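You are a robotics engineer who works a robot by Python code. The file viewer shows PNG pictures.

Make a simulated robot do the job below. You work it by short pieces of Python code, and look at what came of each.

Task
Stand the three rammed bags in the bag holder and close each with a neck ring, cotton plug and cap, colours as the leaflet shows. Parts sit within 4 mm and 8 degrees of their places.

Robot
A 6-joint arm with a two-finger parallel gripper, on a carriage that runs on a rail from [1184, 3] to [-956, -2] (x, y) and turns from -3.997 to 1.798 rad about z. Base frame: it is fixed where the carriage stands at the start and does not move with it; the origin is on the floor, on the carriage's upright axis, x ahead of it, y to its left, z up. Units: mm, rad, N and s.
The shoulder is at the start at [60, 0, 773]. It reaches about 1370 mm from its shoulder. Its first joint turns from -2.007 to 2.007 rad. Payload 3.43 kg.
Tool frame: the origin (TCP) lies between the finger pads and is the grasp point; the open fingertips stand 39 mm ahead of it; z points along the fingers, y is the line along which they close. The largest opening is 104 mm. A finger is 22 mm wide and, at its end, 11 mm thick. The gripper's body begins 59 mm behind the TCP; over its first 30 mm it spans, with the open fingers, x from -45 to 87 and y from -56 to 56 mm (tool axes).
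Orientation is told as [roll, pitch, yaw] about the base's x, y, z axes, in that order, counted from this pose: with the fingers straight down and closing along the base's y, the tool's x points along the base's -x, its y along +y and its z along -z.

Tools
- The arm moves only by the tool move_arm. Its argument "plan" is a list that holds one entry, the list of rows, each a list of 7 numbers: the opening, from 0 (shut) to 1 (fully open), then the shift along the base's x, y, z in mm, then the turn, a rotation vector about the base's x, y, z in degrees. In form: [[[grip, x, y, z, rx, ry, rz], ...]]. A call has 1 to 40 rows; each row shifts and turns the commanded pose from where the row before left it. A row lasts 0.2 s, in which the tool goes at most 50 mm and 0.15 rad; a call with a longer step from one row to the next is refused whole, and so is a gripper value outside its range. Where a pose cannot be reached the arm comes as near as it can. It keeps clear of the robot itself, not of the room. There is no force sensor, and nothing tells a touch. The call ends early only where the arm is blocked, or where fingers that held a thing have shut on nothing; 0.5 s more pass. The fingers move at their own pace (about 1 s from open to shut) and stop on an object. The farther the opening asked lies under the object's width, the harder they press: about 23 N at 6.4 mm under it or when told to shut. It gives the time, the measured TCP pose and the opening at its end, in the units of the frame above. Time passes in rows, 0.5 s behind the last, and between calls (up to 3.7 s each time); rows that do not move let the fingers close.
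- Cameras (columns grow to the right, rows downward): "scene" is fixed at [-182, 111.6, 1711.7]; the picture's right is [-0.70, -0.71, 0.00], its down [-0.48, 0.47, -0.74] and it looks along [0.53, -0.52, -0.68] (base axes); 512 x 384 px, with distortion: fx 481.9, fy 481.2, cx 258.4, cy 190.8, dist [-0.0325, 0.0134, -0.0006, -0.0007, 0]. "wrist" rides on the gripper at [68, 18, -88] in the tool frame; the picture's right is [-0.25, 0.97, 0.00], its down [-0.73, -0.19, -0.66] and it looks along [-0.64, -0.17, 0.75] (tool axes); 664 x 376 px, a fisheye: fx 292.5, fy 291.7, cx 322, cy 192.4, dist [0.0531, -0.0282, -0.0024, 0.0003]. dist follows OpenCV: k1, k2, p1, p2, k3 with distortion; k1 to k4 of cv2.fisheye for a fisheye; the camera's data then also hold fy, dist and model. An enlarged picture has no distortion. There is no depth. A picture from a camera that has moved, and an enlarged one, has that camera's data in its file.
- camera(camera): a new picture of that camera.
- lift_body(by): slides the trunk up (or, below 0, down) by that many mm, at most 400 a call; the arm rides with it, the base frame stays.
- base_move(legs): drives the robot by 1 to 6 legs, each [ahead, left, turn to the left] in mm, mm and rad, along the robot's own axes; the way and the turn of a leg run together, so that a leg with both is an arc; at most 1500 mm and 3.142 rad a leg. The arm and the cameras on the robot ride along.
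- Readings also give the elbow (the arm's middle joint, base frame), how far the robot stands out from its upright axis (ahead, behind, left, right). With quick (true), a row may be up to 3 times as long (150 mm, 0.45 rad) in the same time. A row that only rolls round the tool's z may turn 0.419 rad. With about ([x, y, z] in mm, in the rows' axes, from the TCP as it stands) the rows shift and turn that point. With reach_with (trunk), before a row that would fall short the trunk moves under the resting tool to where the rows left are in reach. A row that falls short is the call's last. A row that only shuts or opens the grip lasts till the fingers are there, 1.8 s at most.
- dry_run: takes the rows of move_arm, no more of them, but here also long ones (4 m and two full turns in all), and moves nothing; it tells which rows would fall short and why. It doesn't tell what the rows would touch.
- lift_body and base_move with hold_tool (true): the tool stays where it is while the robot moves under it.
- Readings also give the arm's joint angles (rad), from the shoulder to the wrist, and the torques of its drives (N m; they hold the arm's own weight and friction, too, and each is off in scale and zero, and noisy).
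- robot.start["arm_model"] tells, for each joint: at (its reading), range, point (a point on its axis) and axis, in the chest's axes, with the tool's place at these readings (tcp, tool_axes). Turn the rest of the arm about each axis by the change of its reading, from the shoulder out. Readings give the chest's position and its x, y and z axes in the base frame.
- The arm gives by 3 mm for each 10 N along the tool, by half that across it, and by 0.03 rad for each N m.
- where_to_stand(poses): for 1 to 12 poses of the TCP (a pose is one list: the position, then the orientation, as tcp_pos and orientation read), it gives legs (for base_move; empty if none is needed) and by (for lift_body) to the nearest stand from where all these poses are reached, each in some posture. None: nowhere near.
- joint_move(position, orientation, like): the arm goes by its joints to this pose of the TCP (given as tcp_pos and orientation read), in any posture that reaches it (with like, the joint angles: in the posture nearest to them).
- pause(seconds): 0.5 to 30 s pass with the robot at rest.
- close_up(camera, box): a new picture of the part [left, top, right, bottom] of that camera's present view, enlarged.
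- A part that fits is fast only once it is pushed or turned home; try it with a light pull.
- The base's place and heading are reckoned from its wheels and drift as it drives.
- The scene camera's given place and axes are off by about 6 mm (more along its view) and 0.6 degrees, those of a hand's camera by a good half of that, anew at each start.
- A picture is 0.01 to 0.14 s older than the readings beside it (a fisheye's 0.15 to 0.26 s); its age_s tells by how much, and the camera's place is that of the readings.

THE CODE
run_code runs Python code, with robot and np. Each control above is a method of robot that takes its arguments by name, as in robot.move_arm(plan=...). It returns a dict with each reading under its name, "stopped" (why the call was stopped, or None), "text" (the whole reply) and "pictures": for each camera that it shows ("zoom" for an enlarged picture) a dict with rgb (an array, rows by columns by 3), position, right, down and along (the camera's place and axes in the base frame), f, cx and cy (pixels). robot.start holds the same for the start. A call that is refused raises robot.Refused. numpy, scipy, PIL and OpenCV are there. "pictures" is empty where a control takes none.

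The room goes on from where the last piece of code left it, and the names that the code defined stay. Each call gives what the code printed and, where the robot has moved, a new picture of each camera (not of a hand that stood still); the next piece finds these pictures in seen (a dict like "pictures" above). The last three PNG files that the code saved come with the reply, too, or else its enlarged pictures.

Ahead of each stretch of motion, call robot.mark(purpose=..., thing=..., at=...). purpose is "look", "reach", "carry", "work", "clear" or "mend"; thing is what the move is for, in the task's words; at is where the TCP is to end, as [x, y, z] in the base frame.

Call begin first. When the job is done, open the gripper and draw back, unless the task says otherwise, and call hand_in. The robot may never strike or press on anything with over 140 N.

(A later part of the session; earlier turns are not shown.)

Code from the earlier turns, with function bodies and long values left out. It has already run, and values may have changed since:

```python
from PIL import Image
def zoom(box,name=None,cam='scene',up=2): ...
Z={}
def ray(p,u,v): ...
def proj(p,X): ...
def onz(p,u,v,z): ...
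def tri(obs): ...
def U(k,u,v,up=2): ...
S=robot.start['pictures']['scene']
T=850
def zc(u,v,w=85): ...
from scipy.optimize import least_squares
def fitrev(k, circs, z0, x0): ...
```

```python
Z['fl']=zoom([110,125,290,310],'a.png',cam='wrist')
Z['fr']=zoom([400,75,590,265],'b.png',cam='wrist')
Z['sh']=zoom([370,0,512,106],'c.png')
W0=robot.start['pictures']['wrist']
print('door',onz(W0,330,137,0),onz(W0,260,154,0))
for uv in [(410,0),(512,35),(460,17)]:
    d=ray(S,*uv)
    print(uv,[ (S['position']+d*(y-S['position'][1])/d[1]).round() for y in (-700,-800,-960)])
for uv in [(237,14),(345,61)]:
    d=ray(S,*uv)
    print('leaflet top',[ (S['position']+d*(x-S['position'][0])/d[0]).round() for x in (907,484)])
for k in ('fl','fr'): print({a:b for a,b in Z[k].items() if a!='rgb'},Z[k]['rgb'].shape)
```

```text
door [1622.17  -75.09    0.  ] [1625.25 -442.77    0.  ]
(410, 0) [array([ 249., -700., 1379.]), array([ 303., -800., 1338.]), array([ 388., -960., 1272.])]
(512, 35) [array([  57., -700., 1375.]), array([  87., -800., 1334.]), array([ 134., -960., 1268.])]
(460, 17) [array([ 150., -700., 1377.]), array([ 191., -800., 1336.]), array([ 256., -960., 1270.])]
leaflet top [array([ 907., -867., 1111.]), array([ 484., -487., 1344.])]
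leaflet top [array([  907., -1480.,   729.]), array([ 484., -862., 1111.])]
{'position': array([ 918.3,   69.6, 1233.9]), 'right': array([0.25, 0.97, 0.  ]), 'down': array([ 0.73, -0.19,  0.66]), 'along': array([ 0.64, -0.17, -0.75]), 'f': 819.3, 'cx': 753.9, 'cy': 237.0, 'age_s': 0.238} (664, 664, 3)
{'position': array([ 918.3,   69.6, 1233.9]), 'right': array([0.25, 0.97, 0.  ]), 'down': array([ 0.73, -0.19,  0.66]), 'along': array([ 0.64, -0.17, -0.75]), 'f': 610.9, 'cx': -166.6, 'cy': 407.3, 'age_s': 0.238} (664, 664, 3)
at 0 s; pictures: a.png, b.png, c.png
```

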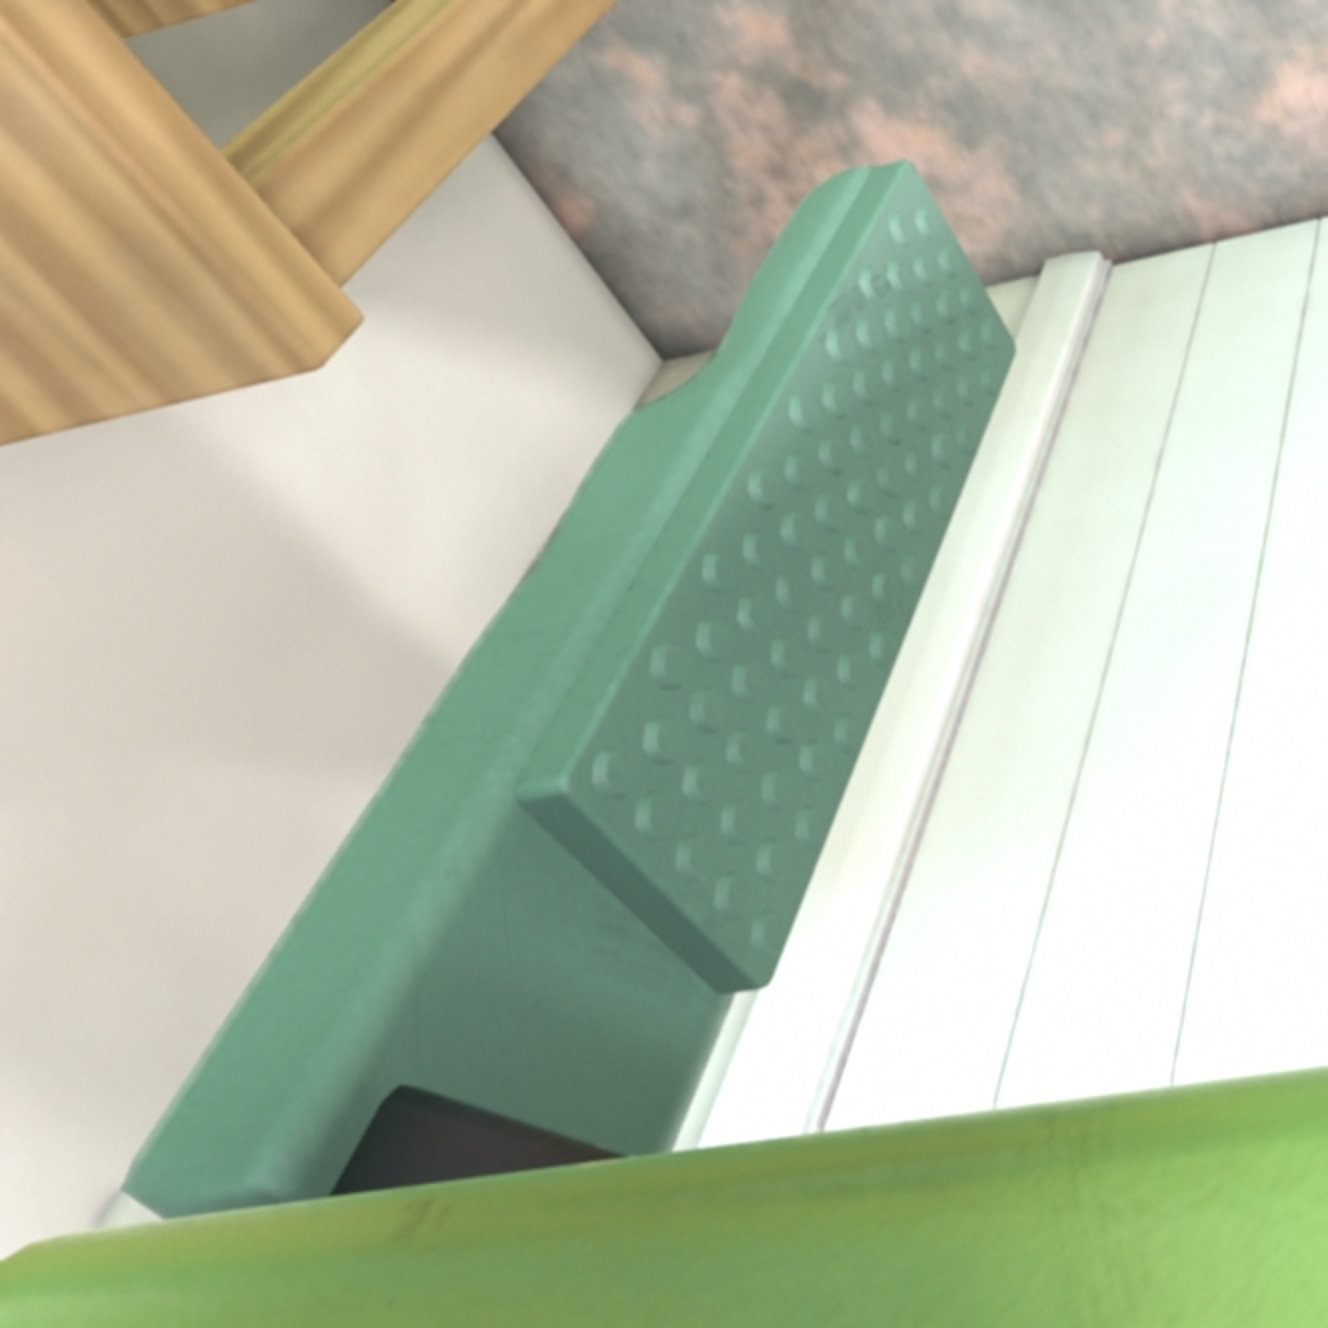

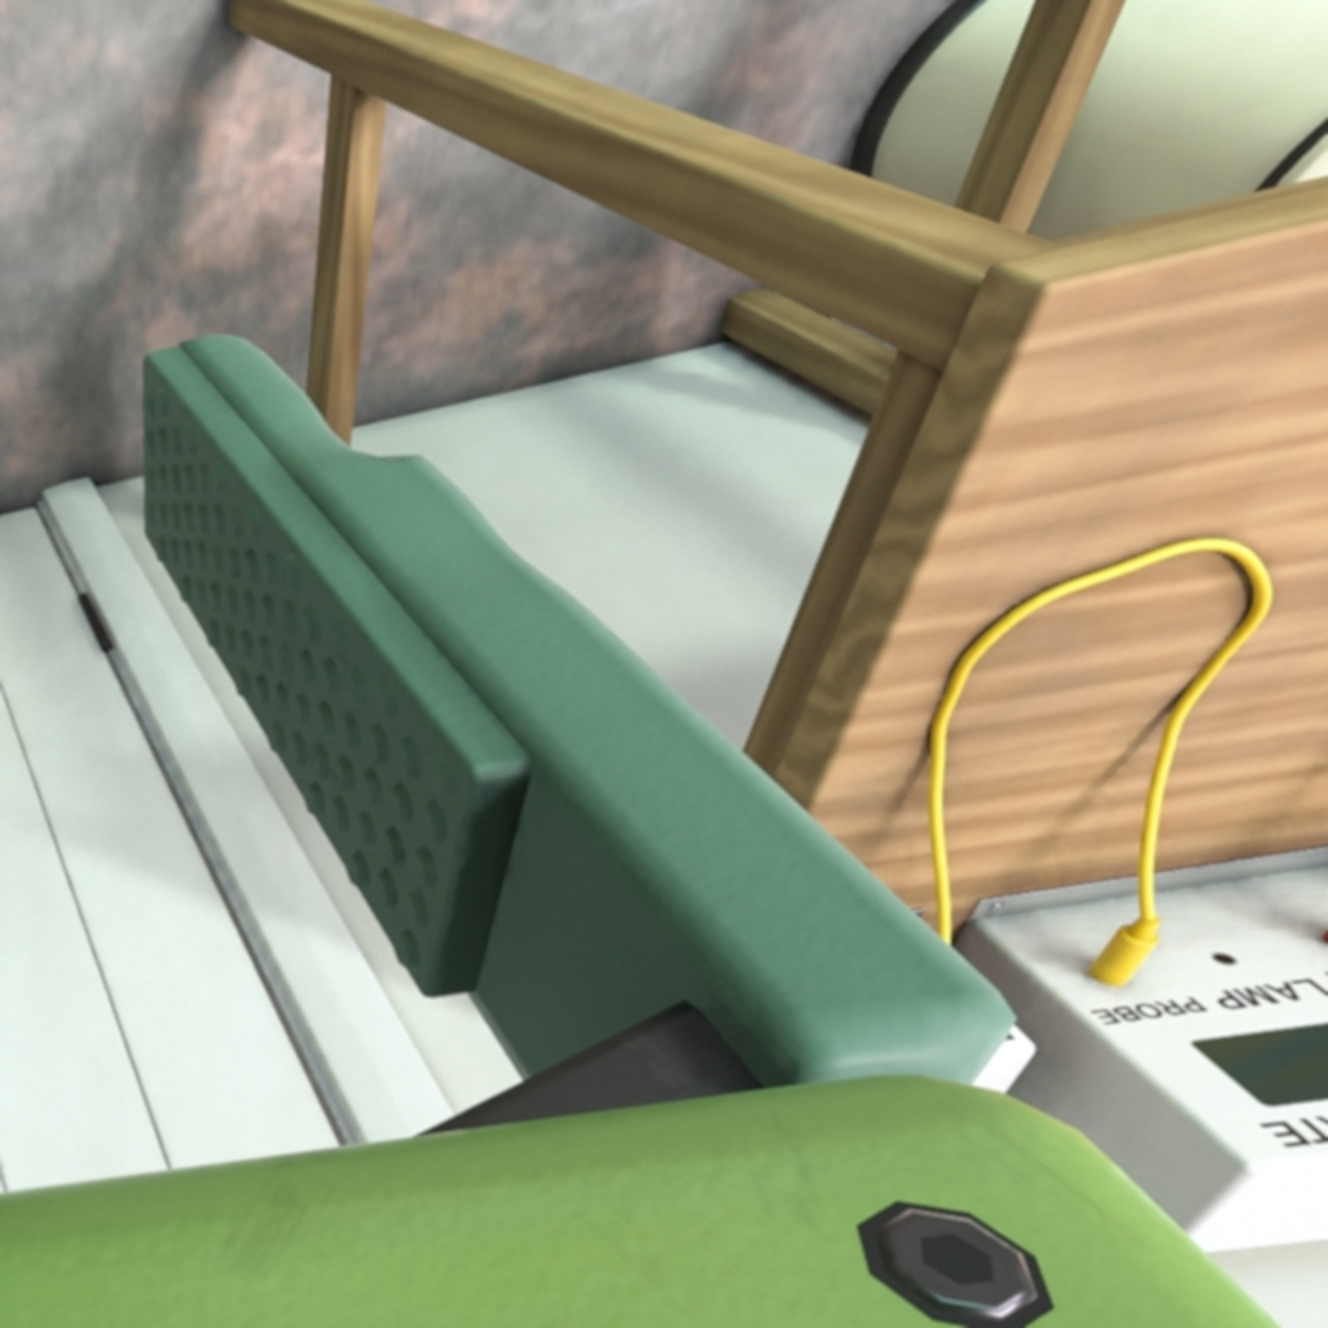

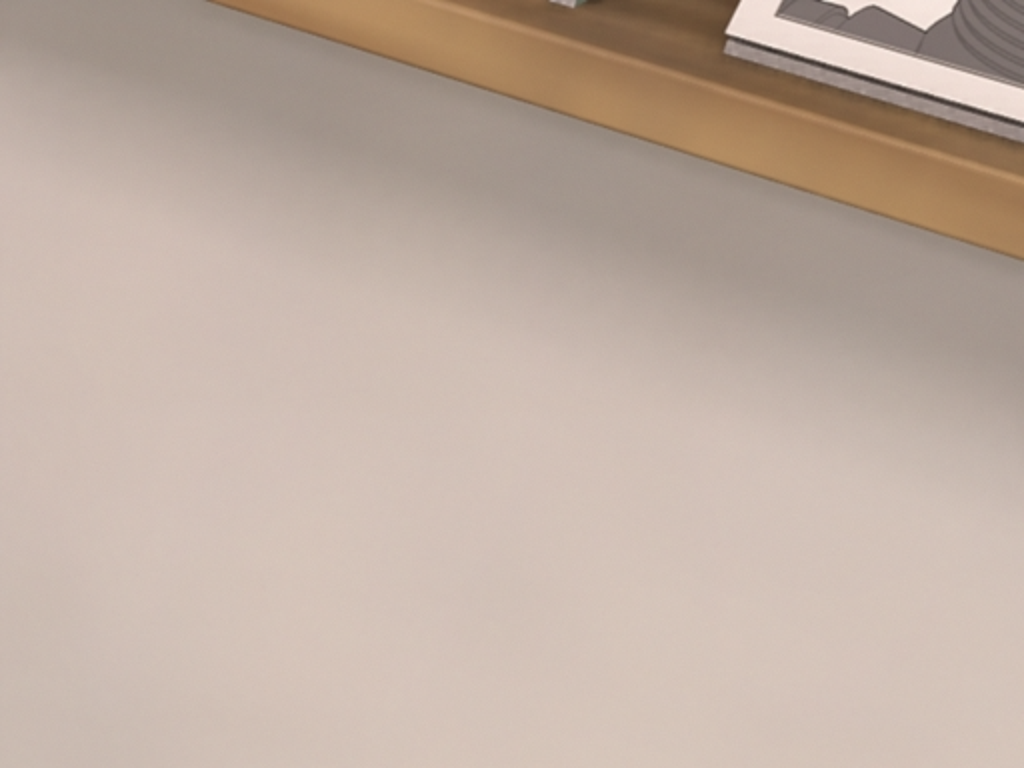

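```python
from scipy.spatial.transform import Rotation as Rot
R0=np.diag([-1.,1,-1])
def Rtool(o): return Rot.from_euler('xyz',o).as_matrix()@R0
st=robot.start
Rt=Rtool(st['orientation']); Pt=np.array(st['tcp_pos'])
print('cam in tool',Rt.T@(W0['position']-Pt)); 
with np.printoptions(precision=4): print(Rt.T@np.array([W0['right'],W0['down'],W0['along']]).T)
pads=[('fl',907,160,-52),('fl',1015,349,-52),('fl',567,790,-52),('fl',770,987,-52),('fr',145,355,52),('fr',144,530,52),('fr',478,778,52),('fr',426,995,52)]
for k,u,v,y in pads:
    d=Rt.T@ray(*U(k,u,v)); o=Rt.T@(Z[k]['position']-Pt)
    print(k,o+d*(y-o[1])/d[1])
print('wall corner',onz(*U('fl',664,359),0))
print('left table leg',onz(*U('fr',232,25),0))
r=robot.dry_run(plan=[[[1,-400,-100,-50,0,0,-60]]]); print(r['text'])
```

```text
cam in tool [ 68.67  16.26 -88.12]
[[-0.255  -0.7287 -0.6357]
 [ 0.9669 -0.1916 -0.1681]
 [ 0.0006 -0.6576  0.7534]]
fl [ 12.19 -52.    35.35]
fl [ -8.58 -52.    35.28]
fl [ 12.17 -52.   -31.89]
fl [ -8.33 -52.   -31.81]
fr [10.27 52.   38.75]
fr [-10.89  52.    39.59]
fr [ 10.3   52.   -30.41]
fr [-11.04  52.   -30.01]
wall corner [1616.22 -934.67    0.  ]
left table leg [1212.17  492.65    0.  ]
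every row is in reach
at 0 s; pictures: scene, wrist
```

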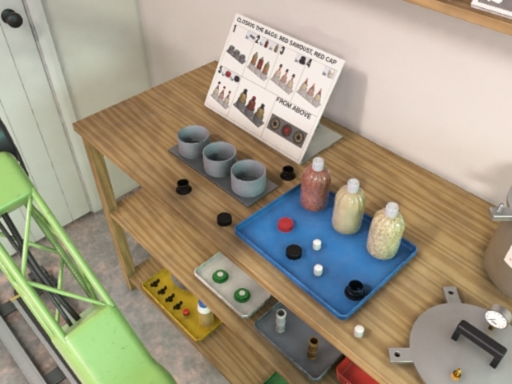

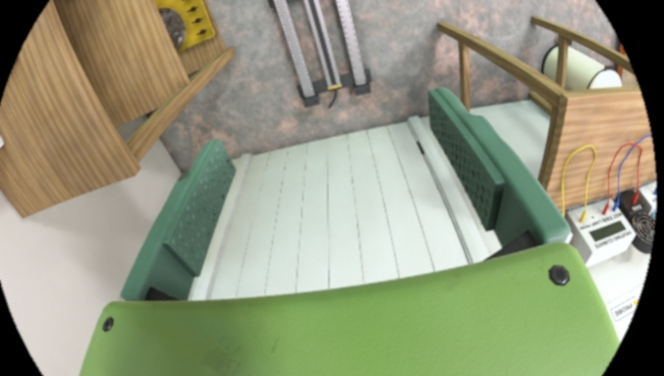

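```python
LOG=[]
def show(r):
    print('t',r['clock'],'tcp',r['tcp_pos'],'ori',r['orientation'],'w',r['gripper_width'],'stop',r['stopped']); print('  tq',r['joint torques'],'q',r['joint angles'],'chest',r['chest position'])
def smooth_rows(pts,grip,rot=(0,0,0),vmax=45,blend=40,acc=18):
    # pts: polyline of positions (first = present); corners rounded; trapezoid speed
    pts=[np.array(p,float) for p in pts]; dense=[pts[0]]
    for i in range(1,len(pts)-1):
        a,b,c=pts[i-1],pts[i],pts[i+1]
        la,lc=np.linalg.norm(b-a),np.linalg.norm(c-b)
        bl=blend[i-1] if hasattr(blend,'__len__') else blend
        p0=b+(a-b)/la*min(bl,la/2); p1=b+(c-b)/lc*min(bl,lc/2)
        for t in np.linspace(0,1,12): dense.append((1-t)**2*p0+2*t*(1-t)*b+t*t*p1)
    dense.append(pts[-1]); dense=np.array(dense)
    s=np.r_[0,np.cumsum(np.linalg.norm(np.diff(dense,axis=0),axis=1))]; L=s[-1]
    rot=np.array(rot,float); n=1
    while True:
        v=np.array([min(vmax,acc*(i+.6),acc*(n-i-.4)) for i in range(n)])
        if v.sum()>=L and np.linalg.norm(rot)*v.max()/v.sum()<8.4: break
        n+=1
    f=np.r_[0,np.cumsum(v)/v.sum()]
    P=np.stack([np.interp(f*L,s,dense[:,j]) for j in range(3)],-1)
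    g=grip if callable(grip) else (lambda t:grip)
    return [[float(g(f[i+1])),*map(float,P[i+1]-P[i]),*map(float,rot*(f[i+1]-f[i]))] for i in range(n)]
rows=smooth_rows([[987,52,1146],[520,-60,1090]],1,rot=(0,0,-90))
print(len(rows),robot.dry_run(plan=[rows])['text'])
robot.mark(purpose='reach',thing='first rammed bag',at=[770,-520,1090])
r=robot.move_arm(plan=[rows]); show(r); LOG.append(r)
r=robot.base_move(legs=[[652,652,-np.pi/2]]); print(r['text']); LOG.append(r)
```

```text
13 every row is in reach
t 3.1 tcp [519.9, -60.6, 1090.1] ori [0.002, -0.004, -1.57] w 104.0 stop None
  tq [-2.9, -21.43, 8.05, -21.4, 0.76, -0.58, 0.11] q [0.127, -0.026, 0.0, 2.044, -0.003, 1.121, 1.445] chest [0.6, -0.5, 772.2]
clock: 7.8
tcp_pos: [771.3, -517.3, 1090.7]
orientation: [0.003, -0.001, -3.139]
gripper_width: 104.0
joint angles: [0.129, -0.024, 0.0, 2.044, 0.0, 1.122, 1.442]
joint torques: [-1.54, -17.89, 7.94, -20.91, 0.55, -0.78, 0.0]
elbow: [827.3, -84.4, 1464.0]
trunk travel left (down, up): [-388.0, 602.0]
robot x, y, heading: [830.0, 6.3, -1.571]
stands out: [586.0, 312.0, 584.0, 2017.0]
chest position: [830.4, 1.6, 773.1]
chest axes: [[0.0016, -1.0, 0.0002], [1.0, 0.0016, -0.0002], [0.0002, 0.0002, 1.0]]
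cut short: leg 1
at 8 s; pictures: scene, wrist
```

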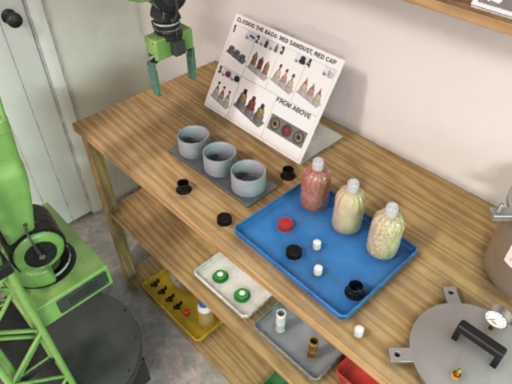

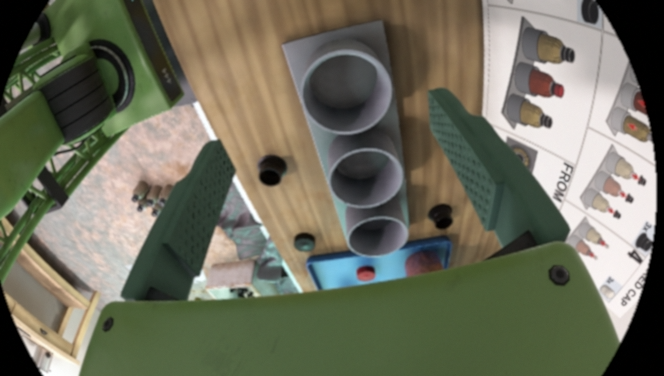

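```python
POSE={}
def grab(key,box,cam='scene',name=None,up=2):
    r=robot.close_up(camera=cam,box=box); z=r['pictures']['zoom']; z['cam']=cam; Z[key]=z
    w=robot.camera(camera='wrist')
    z['wpose']={a:b for a,b in w['pictures']['wrist'].items() if a!='rgb'}
    z['read']=(LOG[-1]['tcp_pos'],LOG[-1]['orientation'],LOG[-1]['gripper_width'])
    if name:
        im=Image.fromarray(z['rgb']); im.resize((int(im.width*up),int(im.height*up)),Image.BICUBIC).save(name)
    return z
grab('A_h1',[275,15,415,145],'wrist','a.png')
grab('A_h2',[250,110,470,290],'wrist','b.png')
grab('A_g',[125,20,235,102],'scene','c.png')
w=robot.camera(camera='wrist'); print(w['text'])
for r in LOG:
    if r['pictures']:
        W=r['pictures']['wrist']; Rt=Rtool(r['orientation']); print(Rt.T@(W['position']-np.array(r['tcp_pos'])))
        with np.printoptions(precision=4): print(Rt.T@np.array([W['right'],W['down'],W['along']]).T)
print(Z['A_h1']['position'],Z['A_h2']['position'],w['pictures']['wrist']['position'],seen['wrist']['position'])
```

```text
taken
[ 839.5 -535.1 1178.6] [ 839.5 -535.1 1178.6] [ 839.5 -535.1 1178.6] [ 839.5 -535.1 1178.6]
at 8 s; pictures: a.png, b.png, c.png
```

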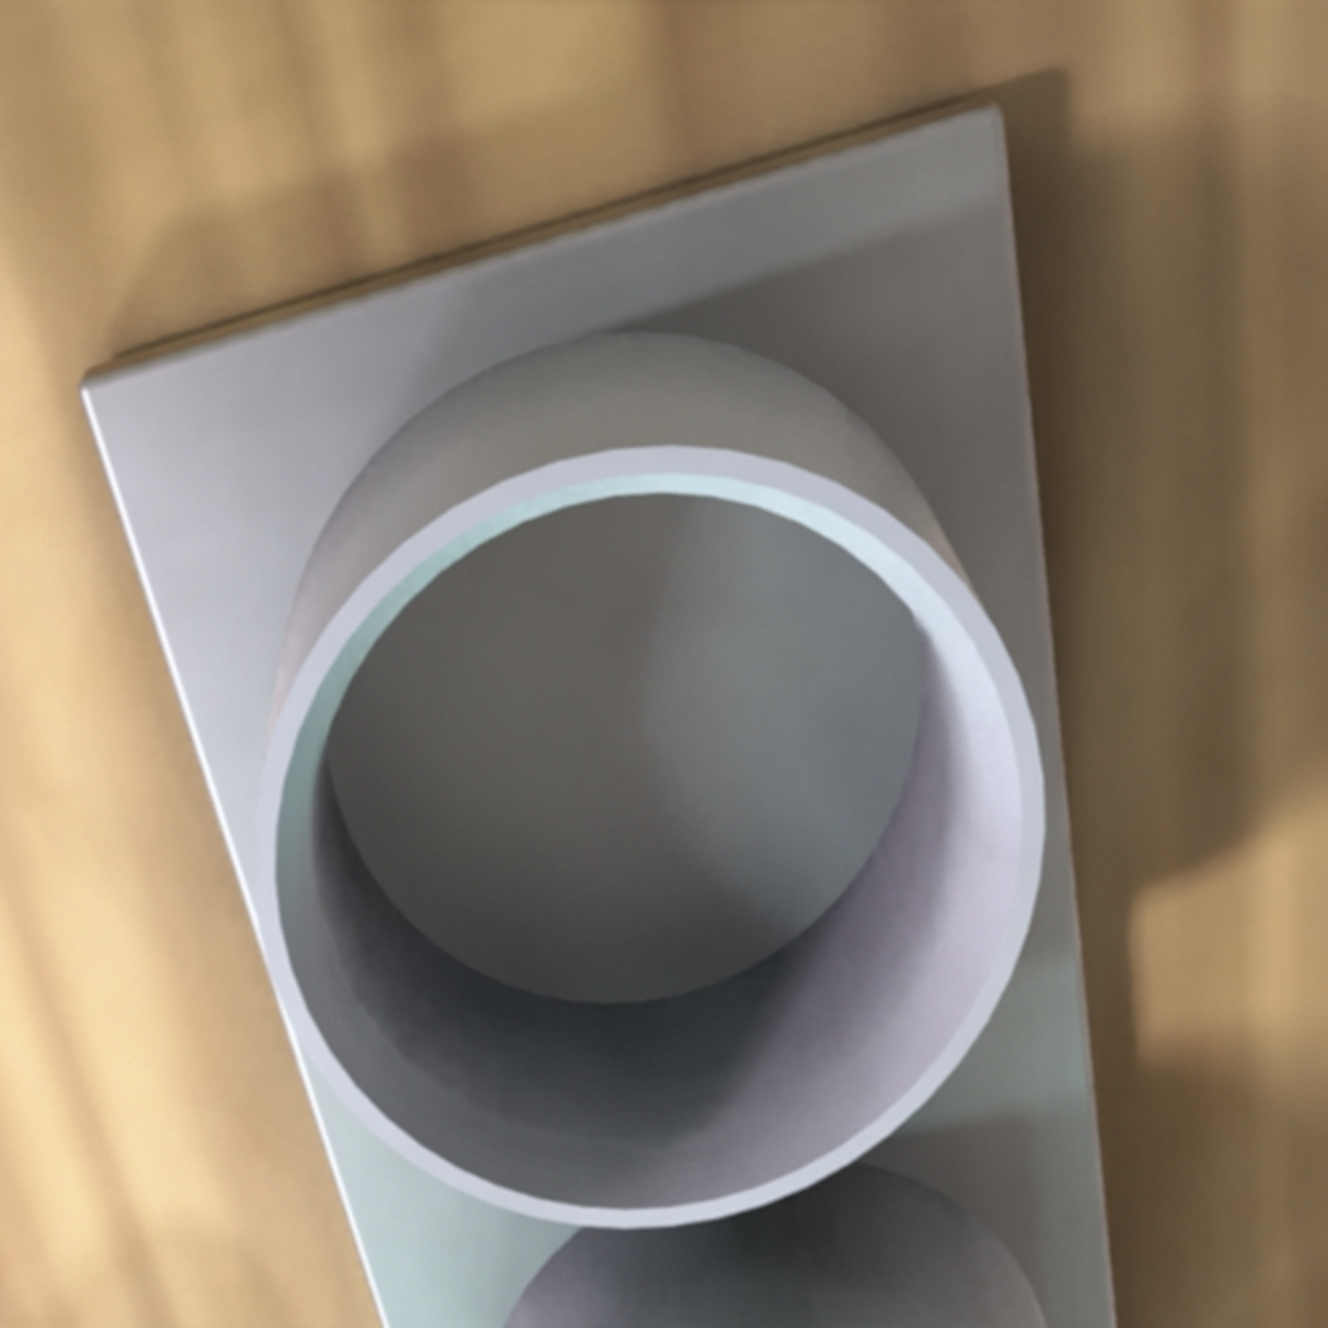

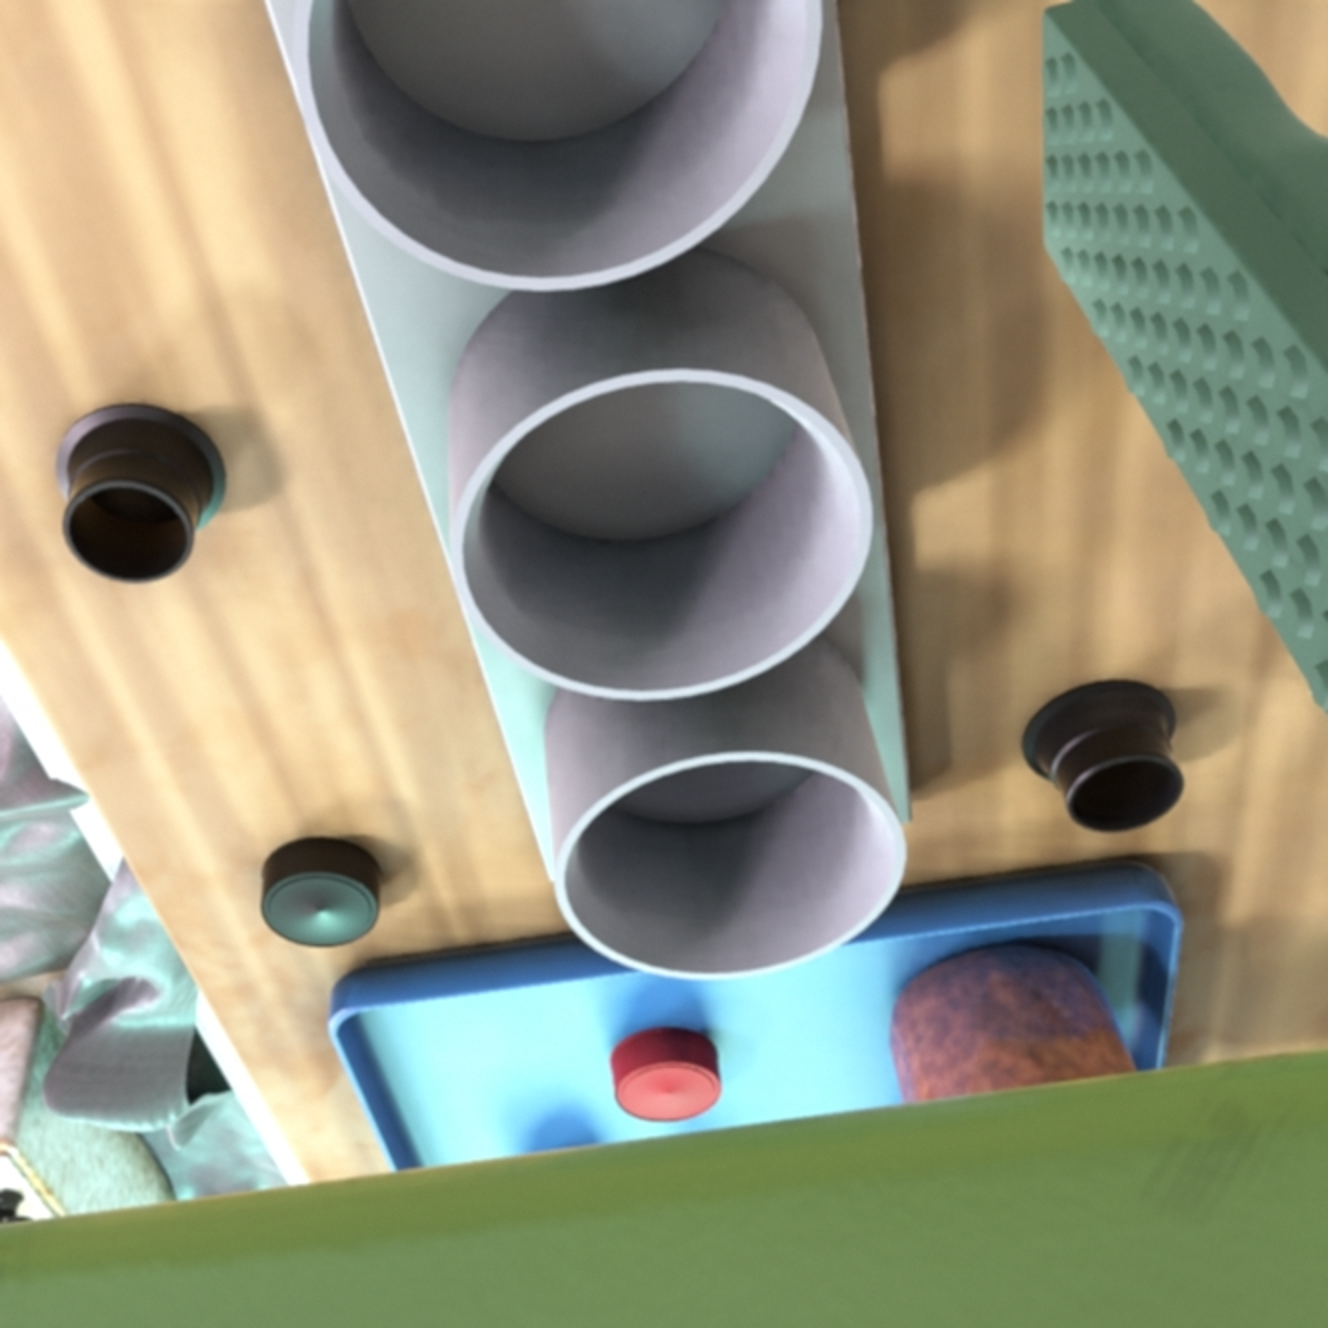

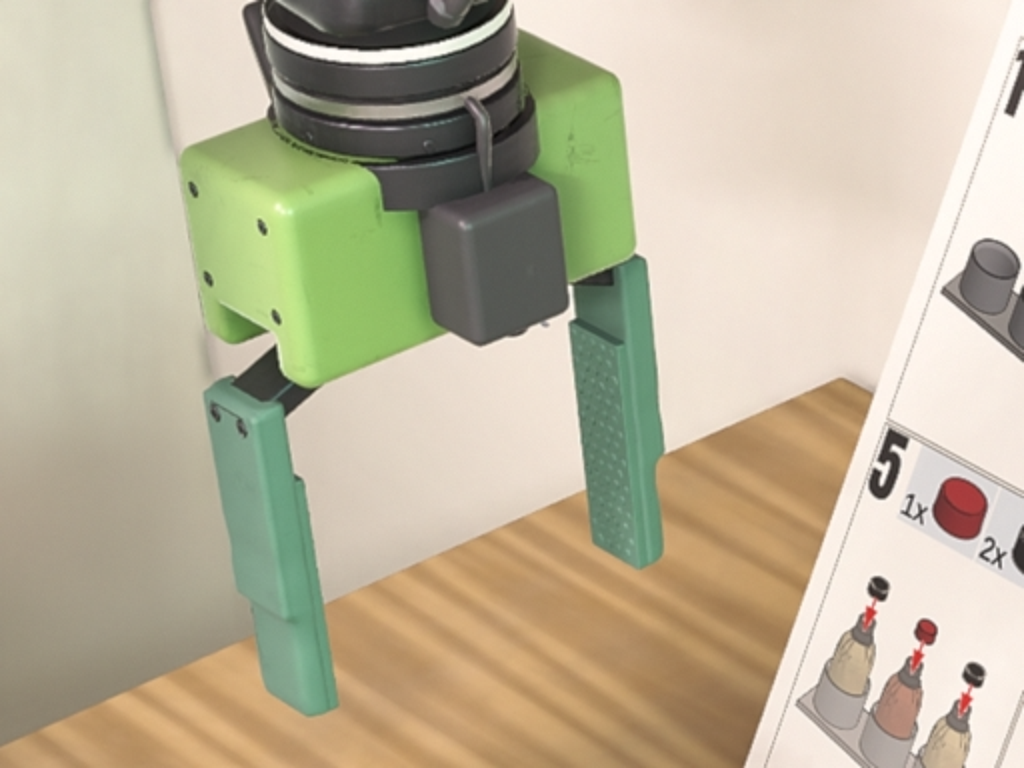

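```python
from scipy.ndimage import map_coordinates, gaussian_filter
def circ3(c,r,ang): return np.stack([c[0]+r*np.cos(ang),c[1]+r*np.sin(ang),np.full_like(ang,c[2])],-1)
def fitc(P):
    A=np.c_[2*P[:,:2],np.ones(len(P))]; s=np.linalg.lstsq(A,(P[:,:2]**2).sum(1),rcond=None)[0]
    q=np.r_[s[:2],np.sqrt(s[2]+s[0]**2+s[1]**2)]
    s=least_squares(lambda q:np.hypot(P[:,0]-q[0],P[:,1]-q[1])-q[2],q,loss='soft_l1',f_scale=.1)
    return s.x,s.fun
def edges(p,c,r,win=2.0,arc=None,n=72,mask=None):
    im=gaussian_filter(p['rgb'].astype(float),(0.7,0.7,0))
    a0=np.arctan2(p['position'][1]-c[1],p['position'][0]-c[0])
    ang=a0+(np.linspace(0,2*np.pi,n,endpoint=False) if arc is None else np.radians(np.concatenate([np.arange(a,b+.1,360/n) for a,b in np.atleast_2d(arc)])))
    uv=proj(p,circ3(c,r,ang)); t=proj(p,circ3(c,r,ang+.01))-uv; t/=np.linalg.norm(t,axis=1,keepdims=True); nn=np.c_[t[:,1],-t[:,0]]
    s=np.arange(-win-.5,win+.51,.1); out=[]
    H,Wd=im.shape[:2]
    for a,b,tt in zip(uv,nn,t):
        if not(4<a[0]<Wd-5 and 4<a[1]<H-5): continue
        prof=0
        for o in (-1,0,1):
            q=a+s[:,None]*b+o*tt
            prof=prof+np.stack([map_coordinates(im[...,k],[q[:,1],q[:,0]],order=1) for k in range(3)],-1)/3
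        g=np.linalg.norm(prof[10:]-prof[:-10],axis=1); g=gaussian_filter(g,3,mode='nearest'); i=g.argmax()
        if 0<i<len(g)-1 and g[i]>4: out.append(a+s[i+5]*b)
    return np.array(out)
OBS=[]
def addc(name,k,pts,z,arc=None,win=2.0,up=2,init=None,store=True):
    p=Z[k]
    if init is None:
        P=np.array([onz(*U(k,u,v,up),z) for u,v in pts]); q,_=fitc(P)
    else: q=np.array(init,float)
    for it in range(2):
        e=edges(p,[q[0],q[1],z],q[2],win if it==0 else min(win,2),arc)
        q,f=fitc(onz(p,e[:,0],e[:,1],z))
    keep=np.abs(f)<max(2.5*np.median(np.abs(f))*1.48,.08); e=e[keep]
    if store:
        OBS[:]=[o for o in OBS if not(o[0]==name and o[1]==k)]; OBS.append((name,k,e))
    print(name,k,'n',len(e),'xy',q[:2],'dia',round(2*q[2],2),'rms',f[keep].std().round(2)); return q
addc('h1','A_h1',[(257,860),(670,446),(1045,815),(630,1228)],908.5)
addc('h2','A_h2',[(450,550),(680,369),(873,520),(645,700)],908.5)
addc('h3','A_h2',[(555,880),(750,752),(906,850),(710,980)],908.5)
addc('h1','hold',[(122,142),(260,60),(389,133),(255,218)],908.5,win=1.5)
addc('h2','hold',[(335,282),(475,196),(614,278),(475,369)],908.5,win=1.5)
addc('h3','hold',[(568,437),(712,345),(860,437),(715,535)],908.5,win=1.5)
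addc('h1in','A_h1',[(335,790),(420,935),(610,1003),(820,920),(915,750)],856,arc=(95,265),win=3,store=False)
addc('h1b','A_h1',[(330,520),(470,378),(640,331),(830,390),(920,500)],856,arc=(-65,65),win=3)
addc('h1b','hold',[(135,270),(180,325),(260,342),(330,330)],856,arc=(-75,30))
addc('r1t','A_h2',[(62,527),(125,480),(195,532),(133,583)],874,arc=(85,275))
addc('r1b','A_h2',[(57,468),(135,403),(227,480),(200,428)],851,arc=(-100,100))
addc('r2t','A_h2',[(1065,800),(1130,755),(1184,785),(1115,832)],874,arc=(85,275))
addc('r2b','A_h2',[(1021,742),(1110,679),(1176,715),(1055,697)],851,arc=(-100,100))
addc('r1t','r1',[(185,143),(260,91),(332,135),(255,190)],874,arc=(85,275))
addc('r1b','r1',[(171,222),(200,270),(265,288),(335,265),(367,212)],851,arc=(-100,100))
addc('r2t','bR',[(131,197),(198,153),(269,198),(200,241)],874,arc=(85,275))
addc('r2b','bR',[(104,272),(198,336),(288,273),(135,320)],851,arc=(-100,100))
addc('r3t','r3',[(488,105),(565,43),(671,130),(595,192)],877,arc=(95,265))
addc('r3b','r3',[(441,185),(470,255),(575,296),(650,272),(683,210)],854,arc=(-100,100))
addc('c2t','A_h2',[(262,908),(322,871),(380,905),(322,946)],864.5,arc=(95,265))
addc('cRt','A_h2',[(614,1090),(668,1062),(721,1088),(665,1122)],867.5,arc=(95,265))
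addc('c2t','r1',[(666,555),(757,492),(847,555),(757,617)],864.5,arc=(95,265))
addc('cRt','cp',[(209,78),(300,13),(395,80),(305,146)],867.5,arc=(95,265))
addc('c1t','cp',[(307,403),(398,335),(500,412),(408,481)],867.5,arc=(95,265))
r=LOG[-1]; Rt=Rtool(r['orientation']); Pt=np.array(r['tcp_pos']); W=Z['A_h1']
print(Rt.T@(W['position']-Pt))
with np.printoptions(precision=4): print(Rt.T@np.array([W['right'],W['down'],W['along']]).T)
for c in [(11,52,39),(-11,52,39),(11,52,-31),(-11,52,-31),(-11,-52,39),(-11,-52,-31)]:
    print(c,(proj(Z['A_g'],Pt+Rt@np.array(c))[0]+.5)*2-.5)
```

```text
h1 A_h1 n 65 xy [ 727.77 -530.88] dia 90.06 rms 0.08
h2 A_h2 n 66 xy [ 616.19 -531.45] dia 90.59 rms 0.16
h3 A_h2 n 63 xy [ 504.14 -532.18] dia 90.85 rms 0.2
h1 hold n 53 xy [ 739.68 -535.45] dia 90.39 rms 0.08
h2 hold n 55 xy [ 627.99 -536.5 ] dia 90.47 rms 0.09
h3 hold n 50 xy [ 516.29 -537.56] dia 90.38 rms 0.07
h1in A_h1 n 31 xy [ 727.42 -531.03] dia 77.54 rms 0.04
h1b A_h1 n 25 xy [ 727.69 -531.02] dia 89.69 rms 0.05
h1b hold n 15 xy [ 739.64 -536.18] dia 91.76 rms 0.06
r1t A_h2 n 36 xy [ 624.98 -408.15] dia 31.52 rms 0.06
r1b A_h2 n 35 xy [ 625.23 -408.33] dia 42.57 rms 0.09
r2t A_h2 n 39 xy [ 467.77 -643.36] dia 30.99 rms 0.04
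r2b A_h2 n 40 xy [ 469.23 -642.91] dia 42.67 rms 0.08
r1t r1 n 39 xy [ 629.79 -408.73] dia 31.69 rms 0.1
r1b r1 n 37 xy [ 628.27 -407.74] dia 42.94 rms 0.04
r2t bR n 39 xy [ 474.26 -646.41] dia 31.52 rms 0.08
r2b bR n 38 xy [ 473.08 -645.1 ] dia 43.01 rms 0.06
r3t r3 n 33 xy [ 109.88 -464.03] dia 31.83 rms 0.04
r3b r3 n 38 xy [ 109.38 -463.04] dia 43.06 rms 0.05
c2t A_h2 n 35 xy [ 463.29 -407.11] dia 36.28 rms 0.07
cRt A_h2 n 35 xy [ 340.4  -496.49] dia 36.31 rms 0.08
c2t r1 n 29 xy [ 466.02 -407.77] dia 36.62 rms 0.04
cRt cp n 35 xy [ 346.21 -499.58] dia 36.83 rms 0.05
c1t cp n 19 xy [ 273.54 -450.05] dia 36.76 rms 0.06
[ 68.07  18.24 -87.91]
[[-0.2525 -0.7293 -0.6358]
 [ 0.9675 -0.1884 -0.1682]
 [ 0.0029 -0.6577  0.7532]]
(11, 52, 39) [589.41 557.74]
(-11, 52, 39) [636.96 584.99]
(11, 52, -31) [564.11 336.01]
(-11, 52, -31) [613.24 362.23]
(-11, -52, 39) [344.54 720.31]
(-11, -52, -31) [308.11 492.91]
at 8 s; pictures: none, as the robot has not moved
```

```python
def orth(M): u,_,v=np.linalg.svd(M); return u@v
def Rcam(p): return orth(np.array([p['right'],p['down'],p['along']]).T)
RC=orth(R0.T@Rcam(W0)); PC=np.array([68.1,17.9,-88.0])
def toolpose(wp):
    R=Rcam(wp)@RC.T; return wp['position']-R@PC,R
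def eul(R): return Rot.from_matrix(R@R0.T).as_euler('xyz')
for k in ('fl','fr'): Z[k]['cam']='wrist'; Z[k]['wpose']={a:b for a,b in W0.items() if a!='rgb'}
def stopkey(p): return 'st%.1f_%.1f_%.1f'%tuple(p['wpose']['position'])
PAR={'sc':np.zeros(6),'wc':np.zeros(6),'pad':np.array([10.5,39,-31]),'g104':np.array([52.,0])}
PRI={'sc':(np.zeros(6),np.array([6,6,8,10,10,10.])),'wc':(np.zeros(6),np.array([3,3,4,6,6,6.])),'pad':(np.array([10.5,39,-31]),np.array([1,.4,5])),'g104':(np.array([52.,0]),np.array([1,.01]))}
def truetool(p,P=None):
    P=P or PAR; t,R=toolpose(p['wpose']); d=P.get(stopkey(p),np.zeros(6))
    return t+d[:3],Rot.from_rotvec(d[3:]/1000).as_matrix()@R
def cal(p,P=None):
    P=P or PAR; q=dict(p)
    if p.get('cam','scene')=='scene':
        d=P['sc']; R=Rcam(p); pos=p['position']
    else:
        d=P['wc']; t,Rt=truetool(p,P); R=Rt@RC; pos=t+Rt@PC
    q['position']=pos+R@d[:3]; R=R@Rot.from_rotvec(d[3:]/1000).as_matrix()
    q['right'],q['down'],q['along']=R.T; return q
# circle name -> (object, level): object = x,y,z ; level = dz, r
CIR={}
def defobj(o,xyz): PAR[o]=np.array(xyz,float); PRI[o]=(np.array(xyz,float),np.array([50,50,50.]))
def deflev(l,dz,r,sz=5,sr=5): PAR[l]=np.array([dz,r],float); PRI[l]=(np.array([dz,r],float),np.array([sz,sr]))
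deflev('Lrim',52,45); deflev('Lcupb',0,45,.01); deflev('Lrt',24,15.8); deflev('Lrb',0.3,21.4,.3); deflev('Lct',14.5,18.3,1); deflev('Lcb',0.3,19.3,.3)
for o,x in dict(H1=(733,-533,860),H2=(621,-534,860),H3=(510,-535,860),R1=(627,-408,850),R2=(471,-644,850),R3=(109,-463,853),C2=(465,-407,850),CR=(344,-498,853),C1=(273,-450,853)).items(): defobj(o,x)
for i in '123':
    CIR['h'+i]=('H'+i,'Lrim'); CIR['h'+i+'b']=('H'+i,'Lcupb'); CIR['r'+i+'t']=('R'+i,'Lrt'); CIR['r'+i+'b']=('R'+i,'Lrb')
for i in '12R': CIR['c'+i+'t']=('C'+i,'Lct'); CIR['c'+i+'b']=('C'+i,'Lcb')
SAME=[('H1','H2'),('H1','H3'),('R1','R2'),('R1','C2'),('R3','CR'),('CR','C1')]
# pad corners: (pic,u,v,sx,sy,tip?,grip key)
PADS=[('fl',907,160,1,-1,1,'g104'),('fl',1015,349,-1,-1,1,'g104'),('fl',567,790,1,-1,0,'g104'),('fl',770,987,-1,-1,0,'g104'),
('fr',145,355,1,1,1,'g104'),('fr',144,530,-1,1,1,'g104'),('fr',478,778,1,1,0,'g104'),('fr',426,995,-1,1,0,'g104'),
('A_g',593,541,1,1,1,'g104'),('A_g',640,569,-1,1,1,'g104'),('A_g',569,322,1,1,0,'g104'),('A_g',617,347,-1,1,0,'g104'),('A_g',338,707,-1,-1,1,'g104'),('A_g',304,480,-1,-1,0,'g104')]
def resid(P,rep=False):
    out=[]; C={}
    for name,k,e in OBS:
        if k not in C: C[k]=cal(Z[k],P)
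        p=C[k]; o,l=CIR[name]; c=P[o]+[0,0,P[l][0]]; r=P[l][1]
        X=onz(p,e[:,0],e[:,1],c[2]); a=np.arctan2(X[:,1]-c[1],X[:,0]-c[0])
        uv=proj(p,circ3(c,r,a)); t=proj(p,circ3(c,r,a+.01))-uv; t/=np.linalg.norm(t,axis=1,keepdims=True)
        d=((e-uv)*np.c_[t[:,1],-t[:,0]]).sum(1)*((c-p['position'])@p['along'])/p['f']
        if rep: print(name,k,'rms mm',np.sqrt((d**2).mean()).round(2),end=' | ')
        out.append(d/.15*np.sqrt(5/len(d)))
    for k,u,v,sx,sy,tip,g in PADS:
        if k not in C: C[k]=cal(Z[k],P)
        p=C[k]; t,R=truetool(Z[k],P); X=t+R@np.array([sx*P['pad'][0],sy*P[g][0],(P['pad'][1] if tip else P['pad'][2])+P[g][1]])
        d=(proj(p,X)[0]-np.array(U(k,u,v)[1:]))*((X-p['position'])@p['along'])/p['f']
        if rep: print(k,d,end=' | ')
        out.append(d/(.4 if Z[k]['cam']=='scene' else .2))
    for a,b in SAME: out.append([(P[a][2]-P[b][2])/.1])
    for k,(m,s) in PRI.items(): out.append((P[k]-m)/s)
    return np.concatenate(out)
def bundle(rep=True,free=None):
    for k in {o[1] for o in OBS}|{p[0] for p in PADS}:
        if 'wpose' in Z[k] and stopkey(Z[k]) not in PAR:
            PAR[stopkey(Z[k])]=np.zeros(6); PRI[stopkey(Z[k])]=(np.zeros(6),np.array([.4,.4,.4,1.5,1.5,1.5]))
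    keys=list(PAR) if free is None else free; idx=np.cumsum([0]+[len(PAR[k]) for k in keys])
    un=lambda x:{**PAR,**{k:x[idx[i]:idx[i+1]] for i,k in enumerate(keys)}}
    s=least_squares(lambda x:resid(un(x)),np.concatenate([PAR[k] for k in keys]),loss='soft_l1',f_scale=2,max_nfev=12,x_scale='jac')
    PAR.update(un(s.x)); sd=np.sqrt(np.diag(np.linalg.inv(s.jac.T@s.jac)))
    if rep: resid(PAR,True); print()
    print('cost',s.cost)
    for i,k in enumerate(keys): print(k,PAR[k],'+-',sd[idx[i]:idx[i+1]])
bundle()
with np.printoptions(precision=4): print(toolpose(Z['A_h1']['wpose'])[0],eul(toolpose(Z['A_h1']['wpose'])[1]))
```

```text
h1 A_h1 rms mm 0.09 | h2 A_h2 rms mm 0.12 | h3 A_h2 rms mm 0.16 | h1 hold rms mm 0.07 | h2 hold rms mm 0.06 | h3 hold rms mm 0.05 | h1b A_h1 rms mm 0.06 | h1b hold rms mm 0.08 | r1t A_h2 rms mm 0.13 | r1b A_h2 rms mm 0.11 | r2t A_h2 rms mm 0.14 | r2b A_h2 rms mm 0.12 | r1t r1 rms mm 0.1 | r1b r1 rms mm 0.1 | r2t bR rms mm 0.08 | r2b bR rms mm 0.05 | r3t r3 rms mm 0.09 | r3b r3 rms mm 0.09 | c2t A_h2 rms mm 0.05 | cRt A_h2 rms mm 0.06 | c2t r1 rms mm 0.05 | cRt cp rms mm 0.06 | c1t cp rms mm 0.05 | fl [0.18 0.01] | fl [ 0.02 -0.13] | fl [-0.01 -0.26] | fl [-0.08 -0.07] | fr [0.1 0.2] | fr [0.28 0.68] | fr [-0.13 -0.03] | fr [0.02 0.22] | A_g [-0.18  0.59] | A_g [-0.29  0.18] | A_g [-0.13 -0.37] | A_g [-0.07 -0.2 ] | A_g [-0.23  0.18] | A_g [-0.58 -0.18] | 
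cost 40.45945354858455
sc [ 0.15  0.69  4.75 -0.58  0.21 -1.52] +- [3.08 2.15 7.41 0.98 1.9  1.67]
wc [-0.88  0.2  -2.01  1.17 -0.61 -4.65] +- [0.27 0.41 0.92 1.77 1.85 1.36]
pad [ 10.72  38.86 -30.92] +- [0.11 0.4  0.61]
g104 [53.55 -0.  ] +- [0.33 0.01]
Lrim [52.29 44.73] +- [0.37 0.26]
Lcupb [-0.   44.56] +- [0.01 0.29]
Lrt [24.72 15.72] +- [0.36 0.11]
Lrb [ 0.51 21.41] +- [0.31 0.14]
Lct [14.49 18.24] +- [0.38 0.13]
Lcb [ 0.3 19.3] +- [0.3 5. ]
H1 [ 731.71 -530.69  859.91] +- [0.73 0.84 1.34]
H2 [ 621.36 -531.91  859.9 ] +- [1.09 0.9  1.34]
H3 [ 510.9  -533.14  859.92] +- [1.64 1.03 1.34]
R1 [ 626.38 -407.57  849.67] +- [1.09 1.09 1.42]
R2 [ 472.11 -644.21  849.68] +- [1.88 1.34 1.42]
R3 [ 109.47 -462.74  853.84] +- [3.88 1.83 1.42]
C2 [ 464.36 -407.48  849.71] +- [1.9  1.28 1.42]
CR [ 344.68 -498.24  853.83] +- [2.55 1.34 1.42]
C1 [ 272.4  -449.12  853.83] +- [2.96 1.53 1.42]
st839.5_-535.1_1178.6 [ 0.8  -0.99  0.39  0.93 -2.2   1.99] +- [0.67 0.79 0.47 1.19 1.63 1.84]
st918.3_69.6_1233.9 [ 0.  0.  0. -0. -0.  0.] +- [0.4 0.4 0.4 1.5 1.5 1.5]
[ 771.1822 -517.4587 1090.7166] [-0.0002 -0.0017 -3.1376]
at 8 s; pictures: none, as the robot has not moved
```

```python
for k,pts in dict(bR=[(481,105),(548,58),(615,105),(590,68),(505,70)],b1=[(491,97),(560,49),(632,100),(610,65),(515,60)],b2=[(509,92),(580,46),(657,105),(640,68),(535,57)]).items():
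    p=cal(Z[k]); print(k,fitc(np.array([onz(p,*U(k,u,v)[1:],995) for u,v in pts]))[0])
def now():
    w=robot.camera(camera='wrist')['pictures']['wrist']; return toolpose(w)
YAW=np.pi
def go(pts,grip,yaw=None,vmax=45,blend=40,acc=18,fix=True,extra=None,start=None,dry=False):
    t,R=now()
    if start is not None: t=np.array(start,float)
    rot=(0,0,0)
    if fix: rot=np.degrees(Rot.from_matrix(Rtool([0,0,YAW if yaw is None else yaw])@R.T).as_rotvec())
    rows=smooth_rows([t]+list(pts),grip,rot,vmax,blend,acc)+(extra or [])
    if dry: print(len(rows),robot.dry_run(plan=[rows])['text']); return
    return run(rows)
def run(rows):
    r=robot.move_arm(plan=[rows]); LOG.append(r); show(r)
    t,R=now()
    with np.printoptions(precision=4): print('  cam-tool',t.round(2),eul(R))
    return r
go([[244,-607,1050]],1,dry=True)
robot.mark(purpose='reach',thing='first pale rammed bag',at=[244,-607,955])
r=go([[244,-607,1050]],1)
```

```text
bR [ 349.47 -608.05   13.64]
b1 [ 244.75 -605.83   13.56]
b2 [ 139.71 -603.31   13.37]
15 would fall short: row 3, 4, 5, 6, 7, 8, 9, 10, 11, 12, 13, 14, 15 (row 3: the arm would meet the robot's body; short by 42.0 mm and 0.0 rad; no clear posture reaches the last pose from here; with reach_with the robot looks for a place from which the rows are in reach)
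t 8.7 tcp [734.8, -523.7, 1088.9] ori [0.001, 0.001, -3.139] w 104.0 stop None
  tq [-2.87, -20.07, 7.69, -21.76, 0.77, -0.85, 0.16] q [0.204, -0.005, 0.0, 2.03, 0.0, 1.117, 1.365] chest [830.2, 1.5, 773.1]
  cam-tool [ 735.98 -524.45 1087.49] [ 0.0019 -0.0003 -3.136 ]
at 9 s; pictures: scene, wrist
```

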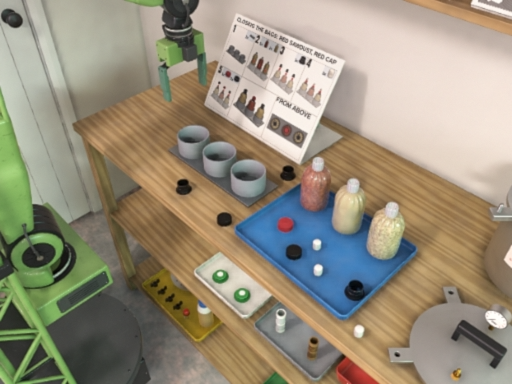

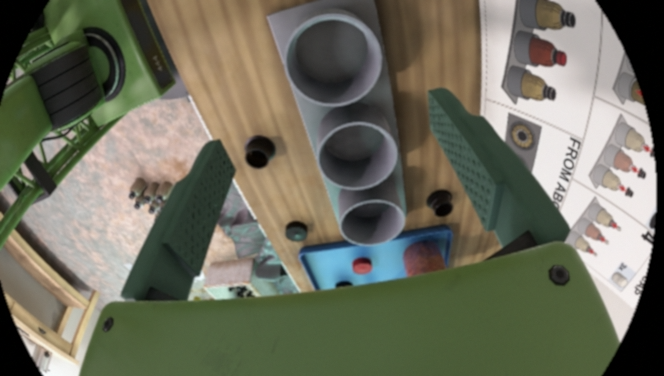

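```python
print(LOG[-1]['text'])
grab('B_rob',[0,90,200,384],'scene','a.png')
grab('B_rob2',[0,0,260,300],'wrist','b.png',up=1.5)
t,R=now()
for tgt in [(732,-531,1000),(621,-532,1060),(621,-532,1150),(511,-533,1060),(700,-600,1087),(626,-407,900),(244,-607,1050),(244,-607,1200)]:
    d=np.array(tgt)-t
    print(tgt,robot.dry_run(plan=[[[1,*map(float,d),0,0,0]]])['text'])
poses=[[732,-531,960],[732,-531,1070],[511,-533,960],[244,-607,955],[139,-603,955],[626,-407,895],[472,-644,895],[42,-388,895],[464,-407,890]]
print(robot.where_to_stand(poses=[p+[0,0,np.pi] for p in poses])['text'])
```

```text
clock: 8.7
tcp_pos: [734.8, -523.7, 1088.9]
orientation: [0.001, 0.001, -3.139]
gripper_width: 104.0
joint angles: [0.204, -0.005, 0.0, 2.03, 0.0, 1.117, 1.365]
joint torques: [-2.87, -20.07, 7.69, -21.76, 0.77, -0.85, 0.16]
elbow: [823.7, -97.8, 1462.3]
out of reach, approached as far as the arm can: row 3 (row 3: the arm would meet the robot's body; short by 42.0 mm and 0.0 rad)
joints allow a turn about the tool's z of: [1.571, -4.363]
trunk travel left (down, up): [-388.0, 602.0]
robot x, y, heading: [829.9, 6.3, -1.571]
stands out: [592.0, 312.0, 584.0, 2017.0]
chest position: [830.2, 1.5, 773.1]
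chest axes: [[0.0021, -1.0, 0.0], [1.0, 0.0021, 0.0], [0.0, 0.0, 1.0]]
(732, -531, 1000) would fall short: row 1 (row 1: the arm would meet the robot's body; short by 58.0 mm and 0.0 rad; the last pose is in reach with the trunk moved by 150.0 mm; with reach_with the robot looks for a place from which the rows are in reach)
(621, -532, 1060) would fall short: row 1 (row 1: the arm would meet the robot's body; short by 118.0 mm and 0.0 rad; no clear posture reaches the last pose from here; with reach_with the robot looks for a place from which the rows are in reach)
(621, -532, 1150) would fall short: row 1 (row 1: the arm would meet the robot's body; short by 131.0 mm and 0.0 rad; no clear posture reaches the last pose from here; with reach_with the robot looks for a place from which the rows are in reach)
(511, -533, 1060) would fall short: row 1 (row 1: the arm would meet the robot's body; short by 227.0 mm and 0.0 rad; no clear posture reaches the last pose from here; with reach_with the robot looks for a place from which the rows are in reach)
(700, -600, 1087) would fall short: row 1 (row 1: the arm would meet the robot's body; short by 81.0 mm and 0.0 rad; the last pose is in reach with the trunk moved by 150.0 mm; with reach_with the robot looks for a place from which the rows are in reach)
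(626, -407, 900) would fall short: row 1 (row 1: the arm would meet the robot's body; short by 247.0 mm and 0.0 rad; no clear posture reaches the last pose from here; with reach_with the robot looks for a place from which the rows are in reach)
(244, -607, 1050) would fall short: row 1 (row 1: the arm would meet the robot's body; short by 500.0 mm and 0.0 rad; no clear posture reaches the last pose from here; with reach_with the robot looks for a place from which the rows are in reach)
(244, -607, 1200) would fall short: row 1 (row 1: the arm would meet the robot's body; short by 511.0 mm and 0.0 rad; no clear posture reaches the last pose from here; with reach_with the robot looks for a place from which the rows are in reach)
legs: None
by: None
at 9 s; pictures: scene, wrist, a.png, b.png
```

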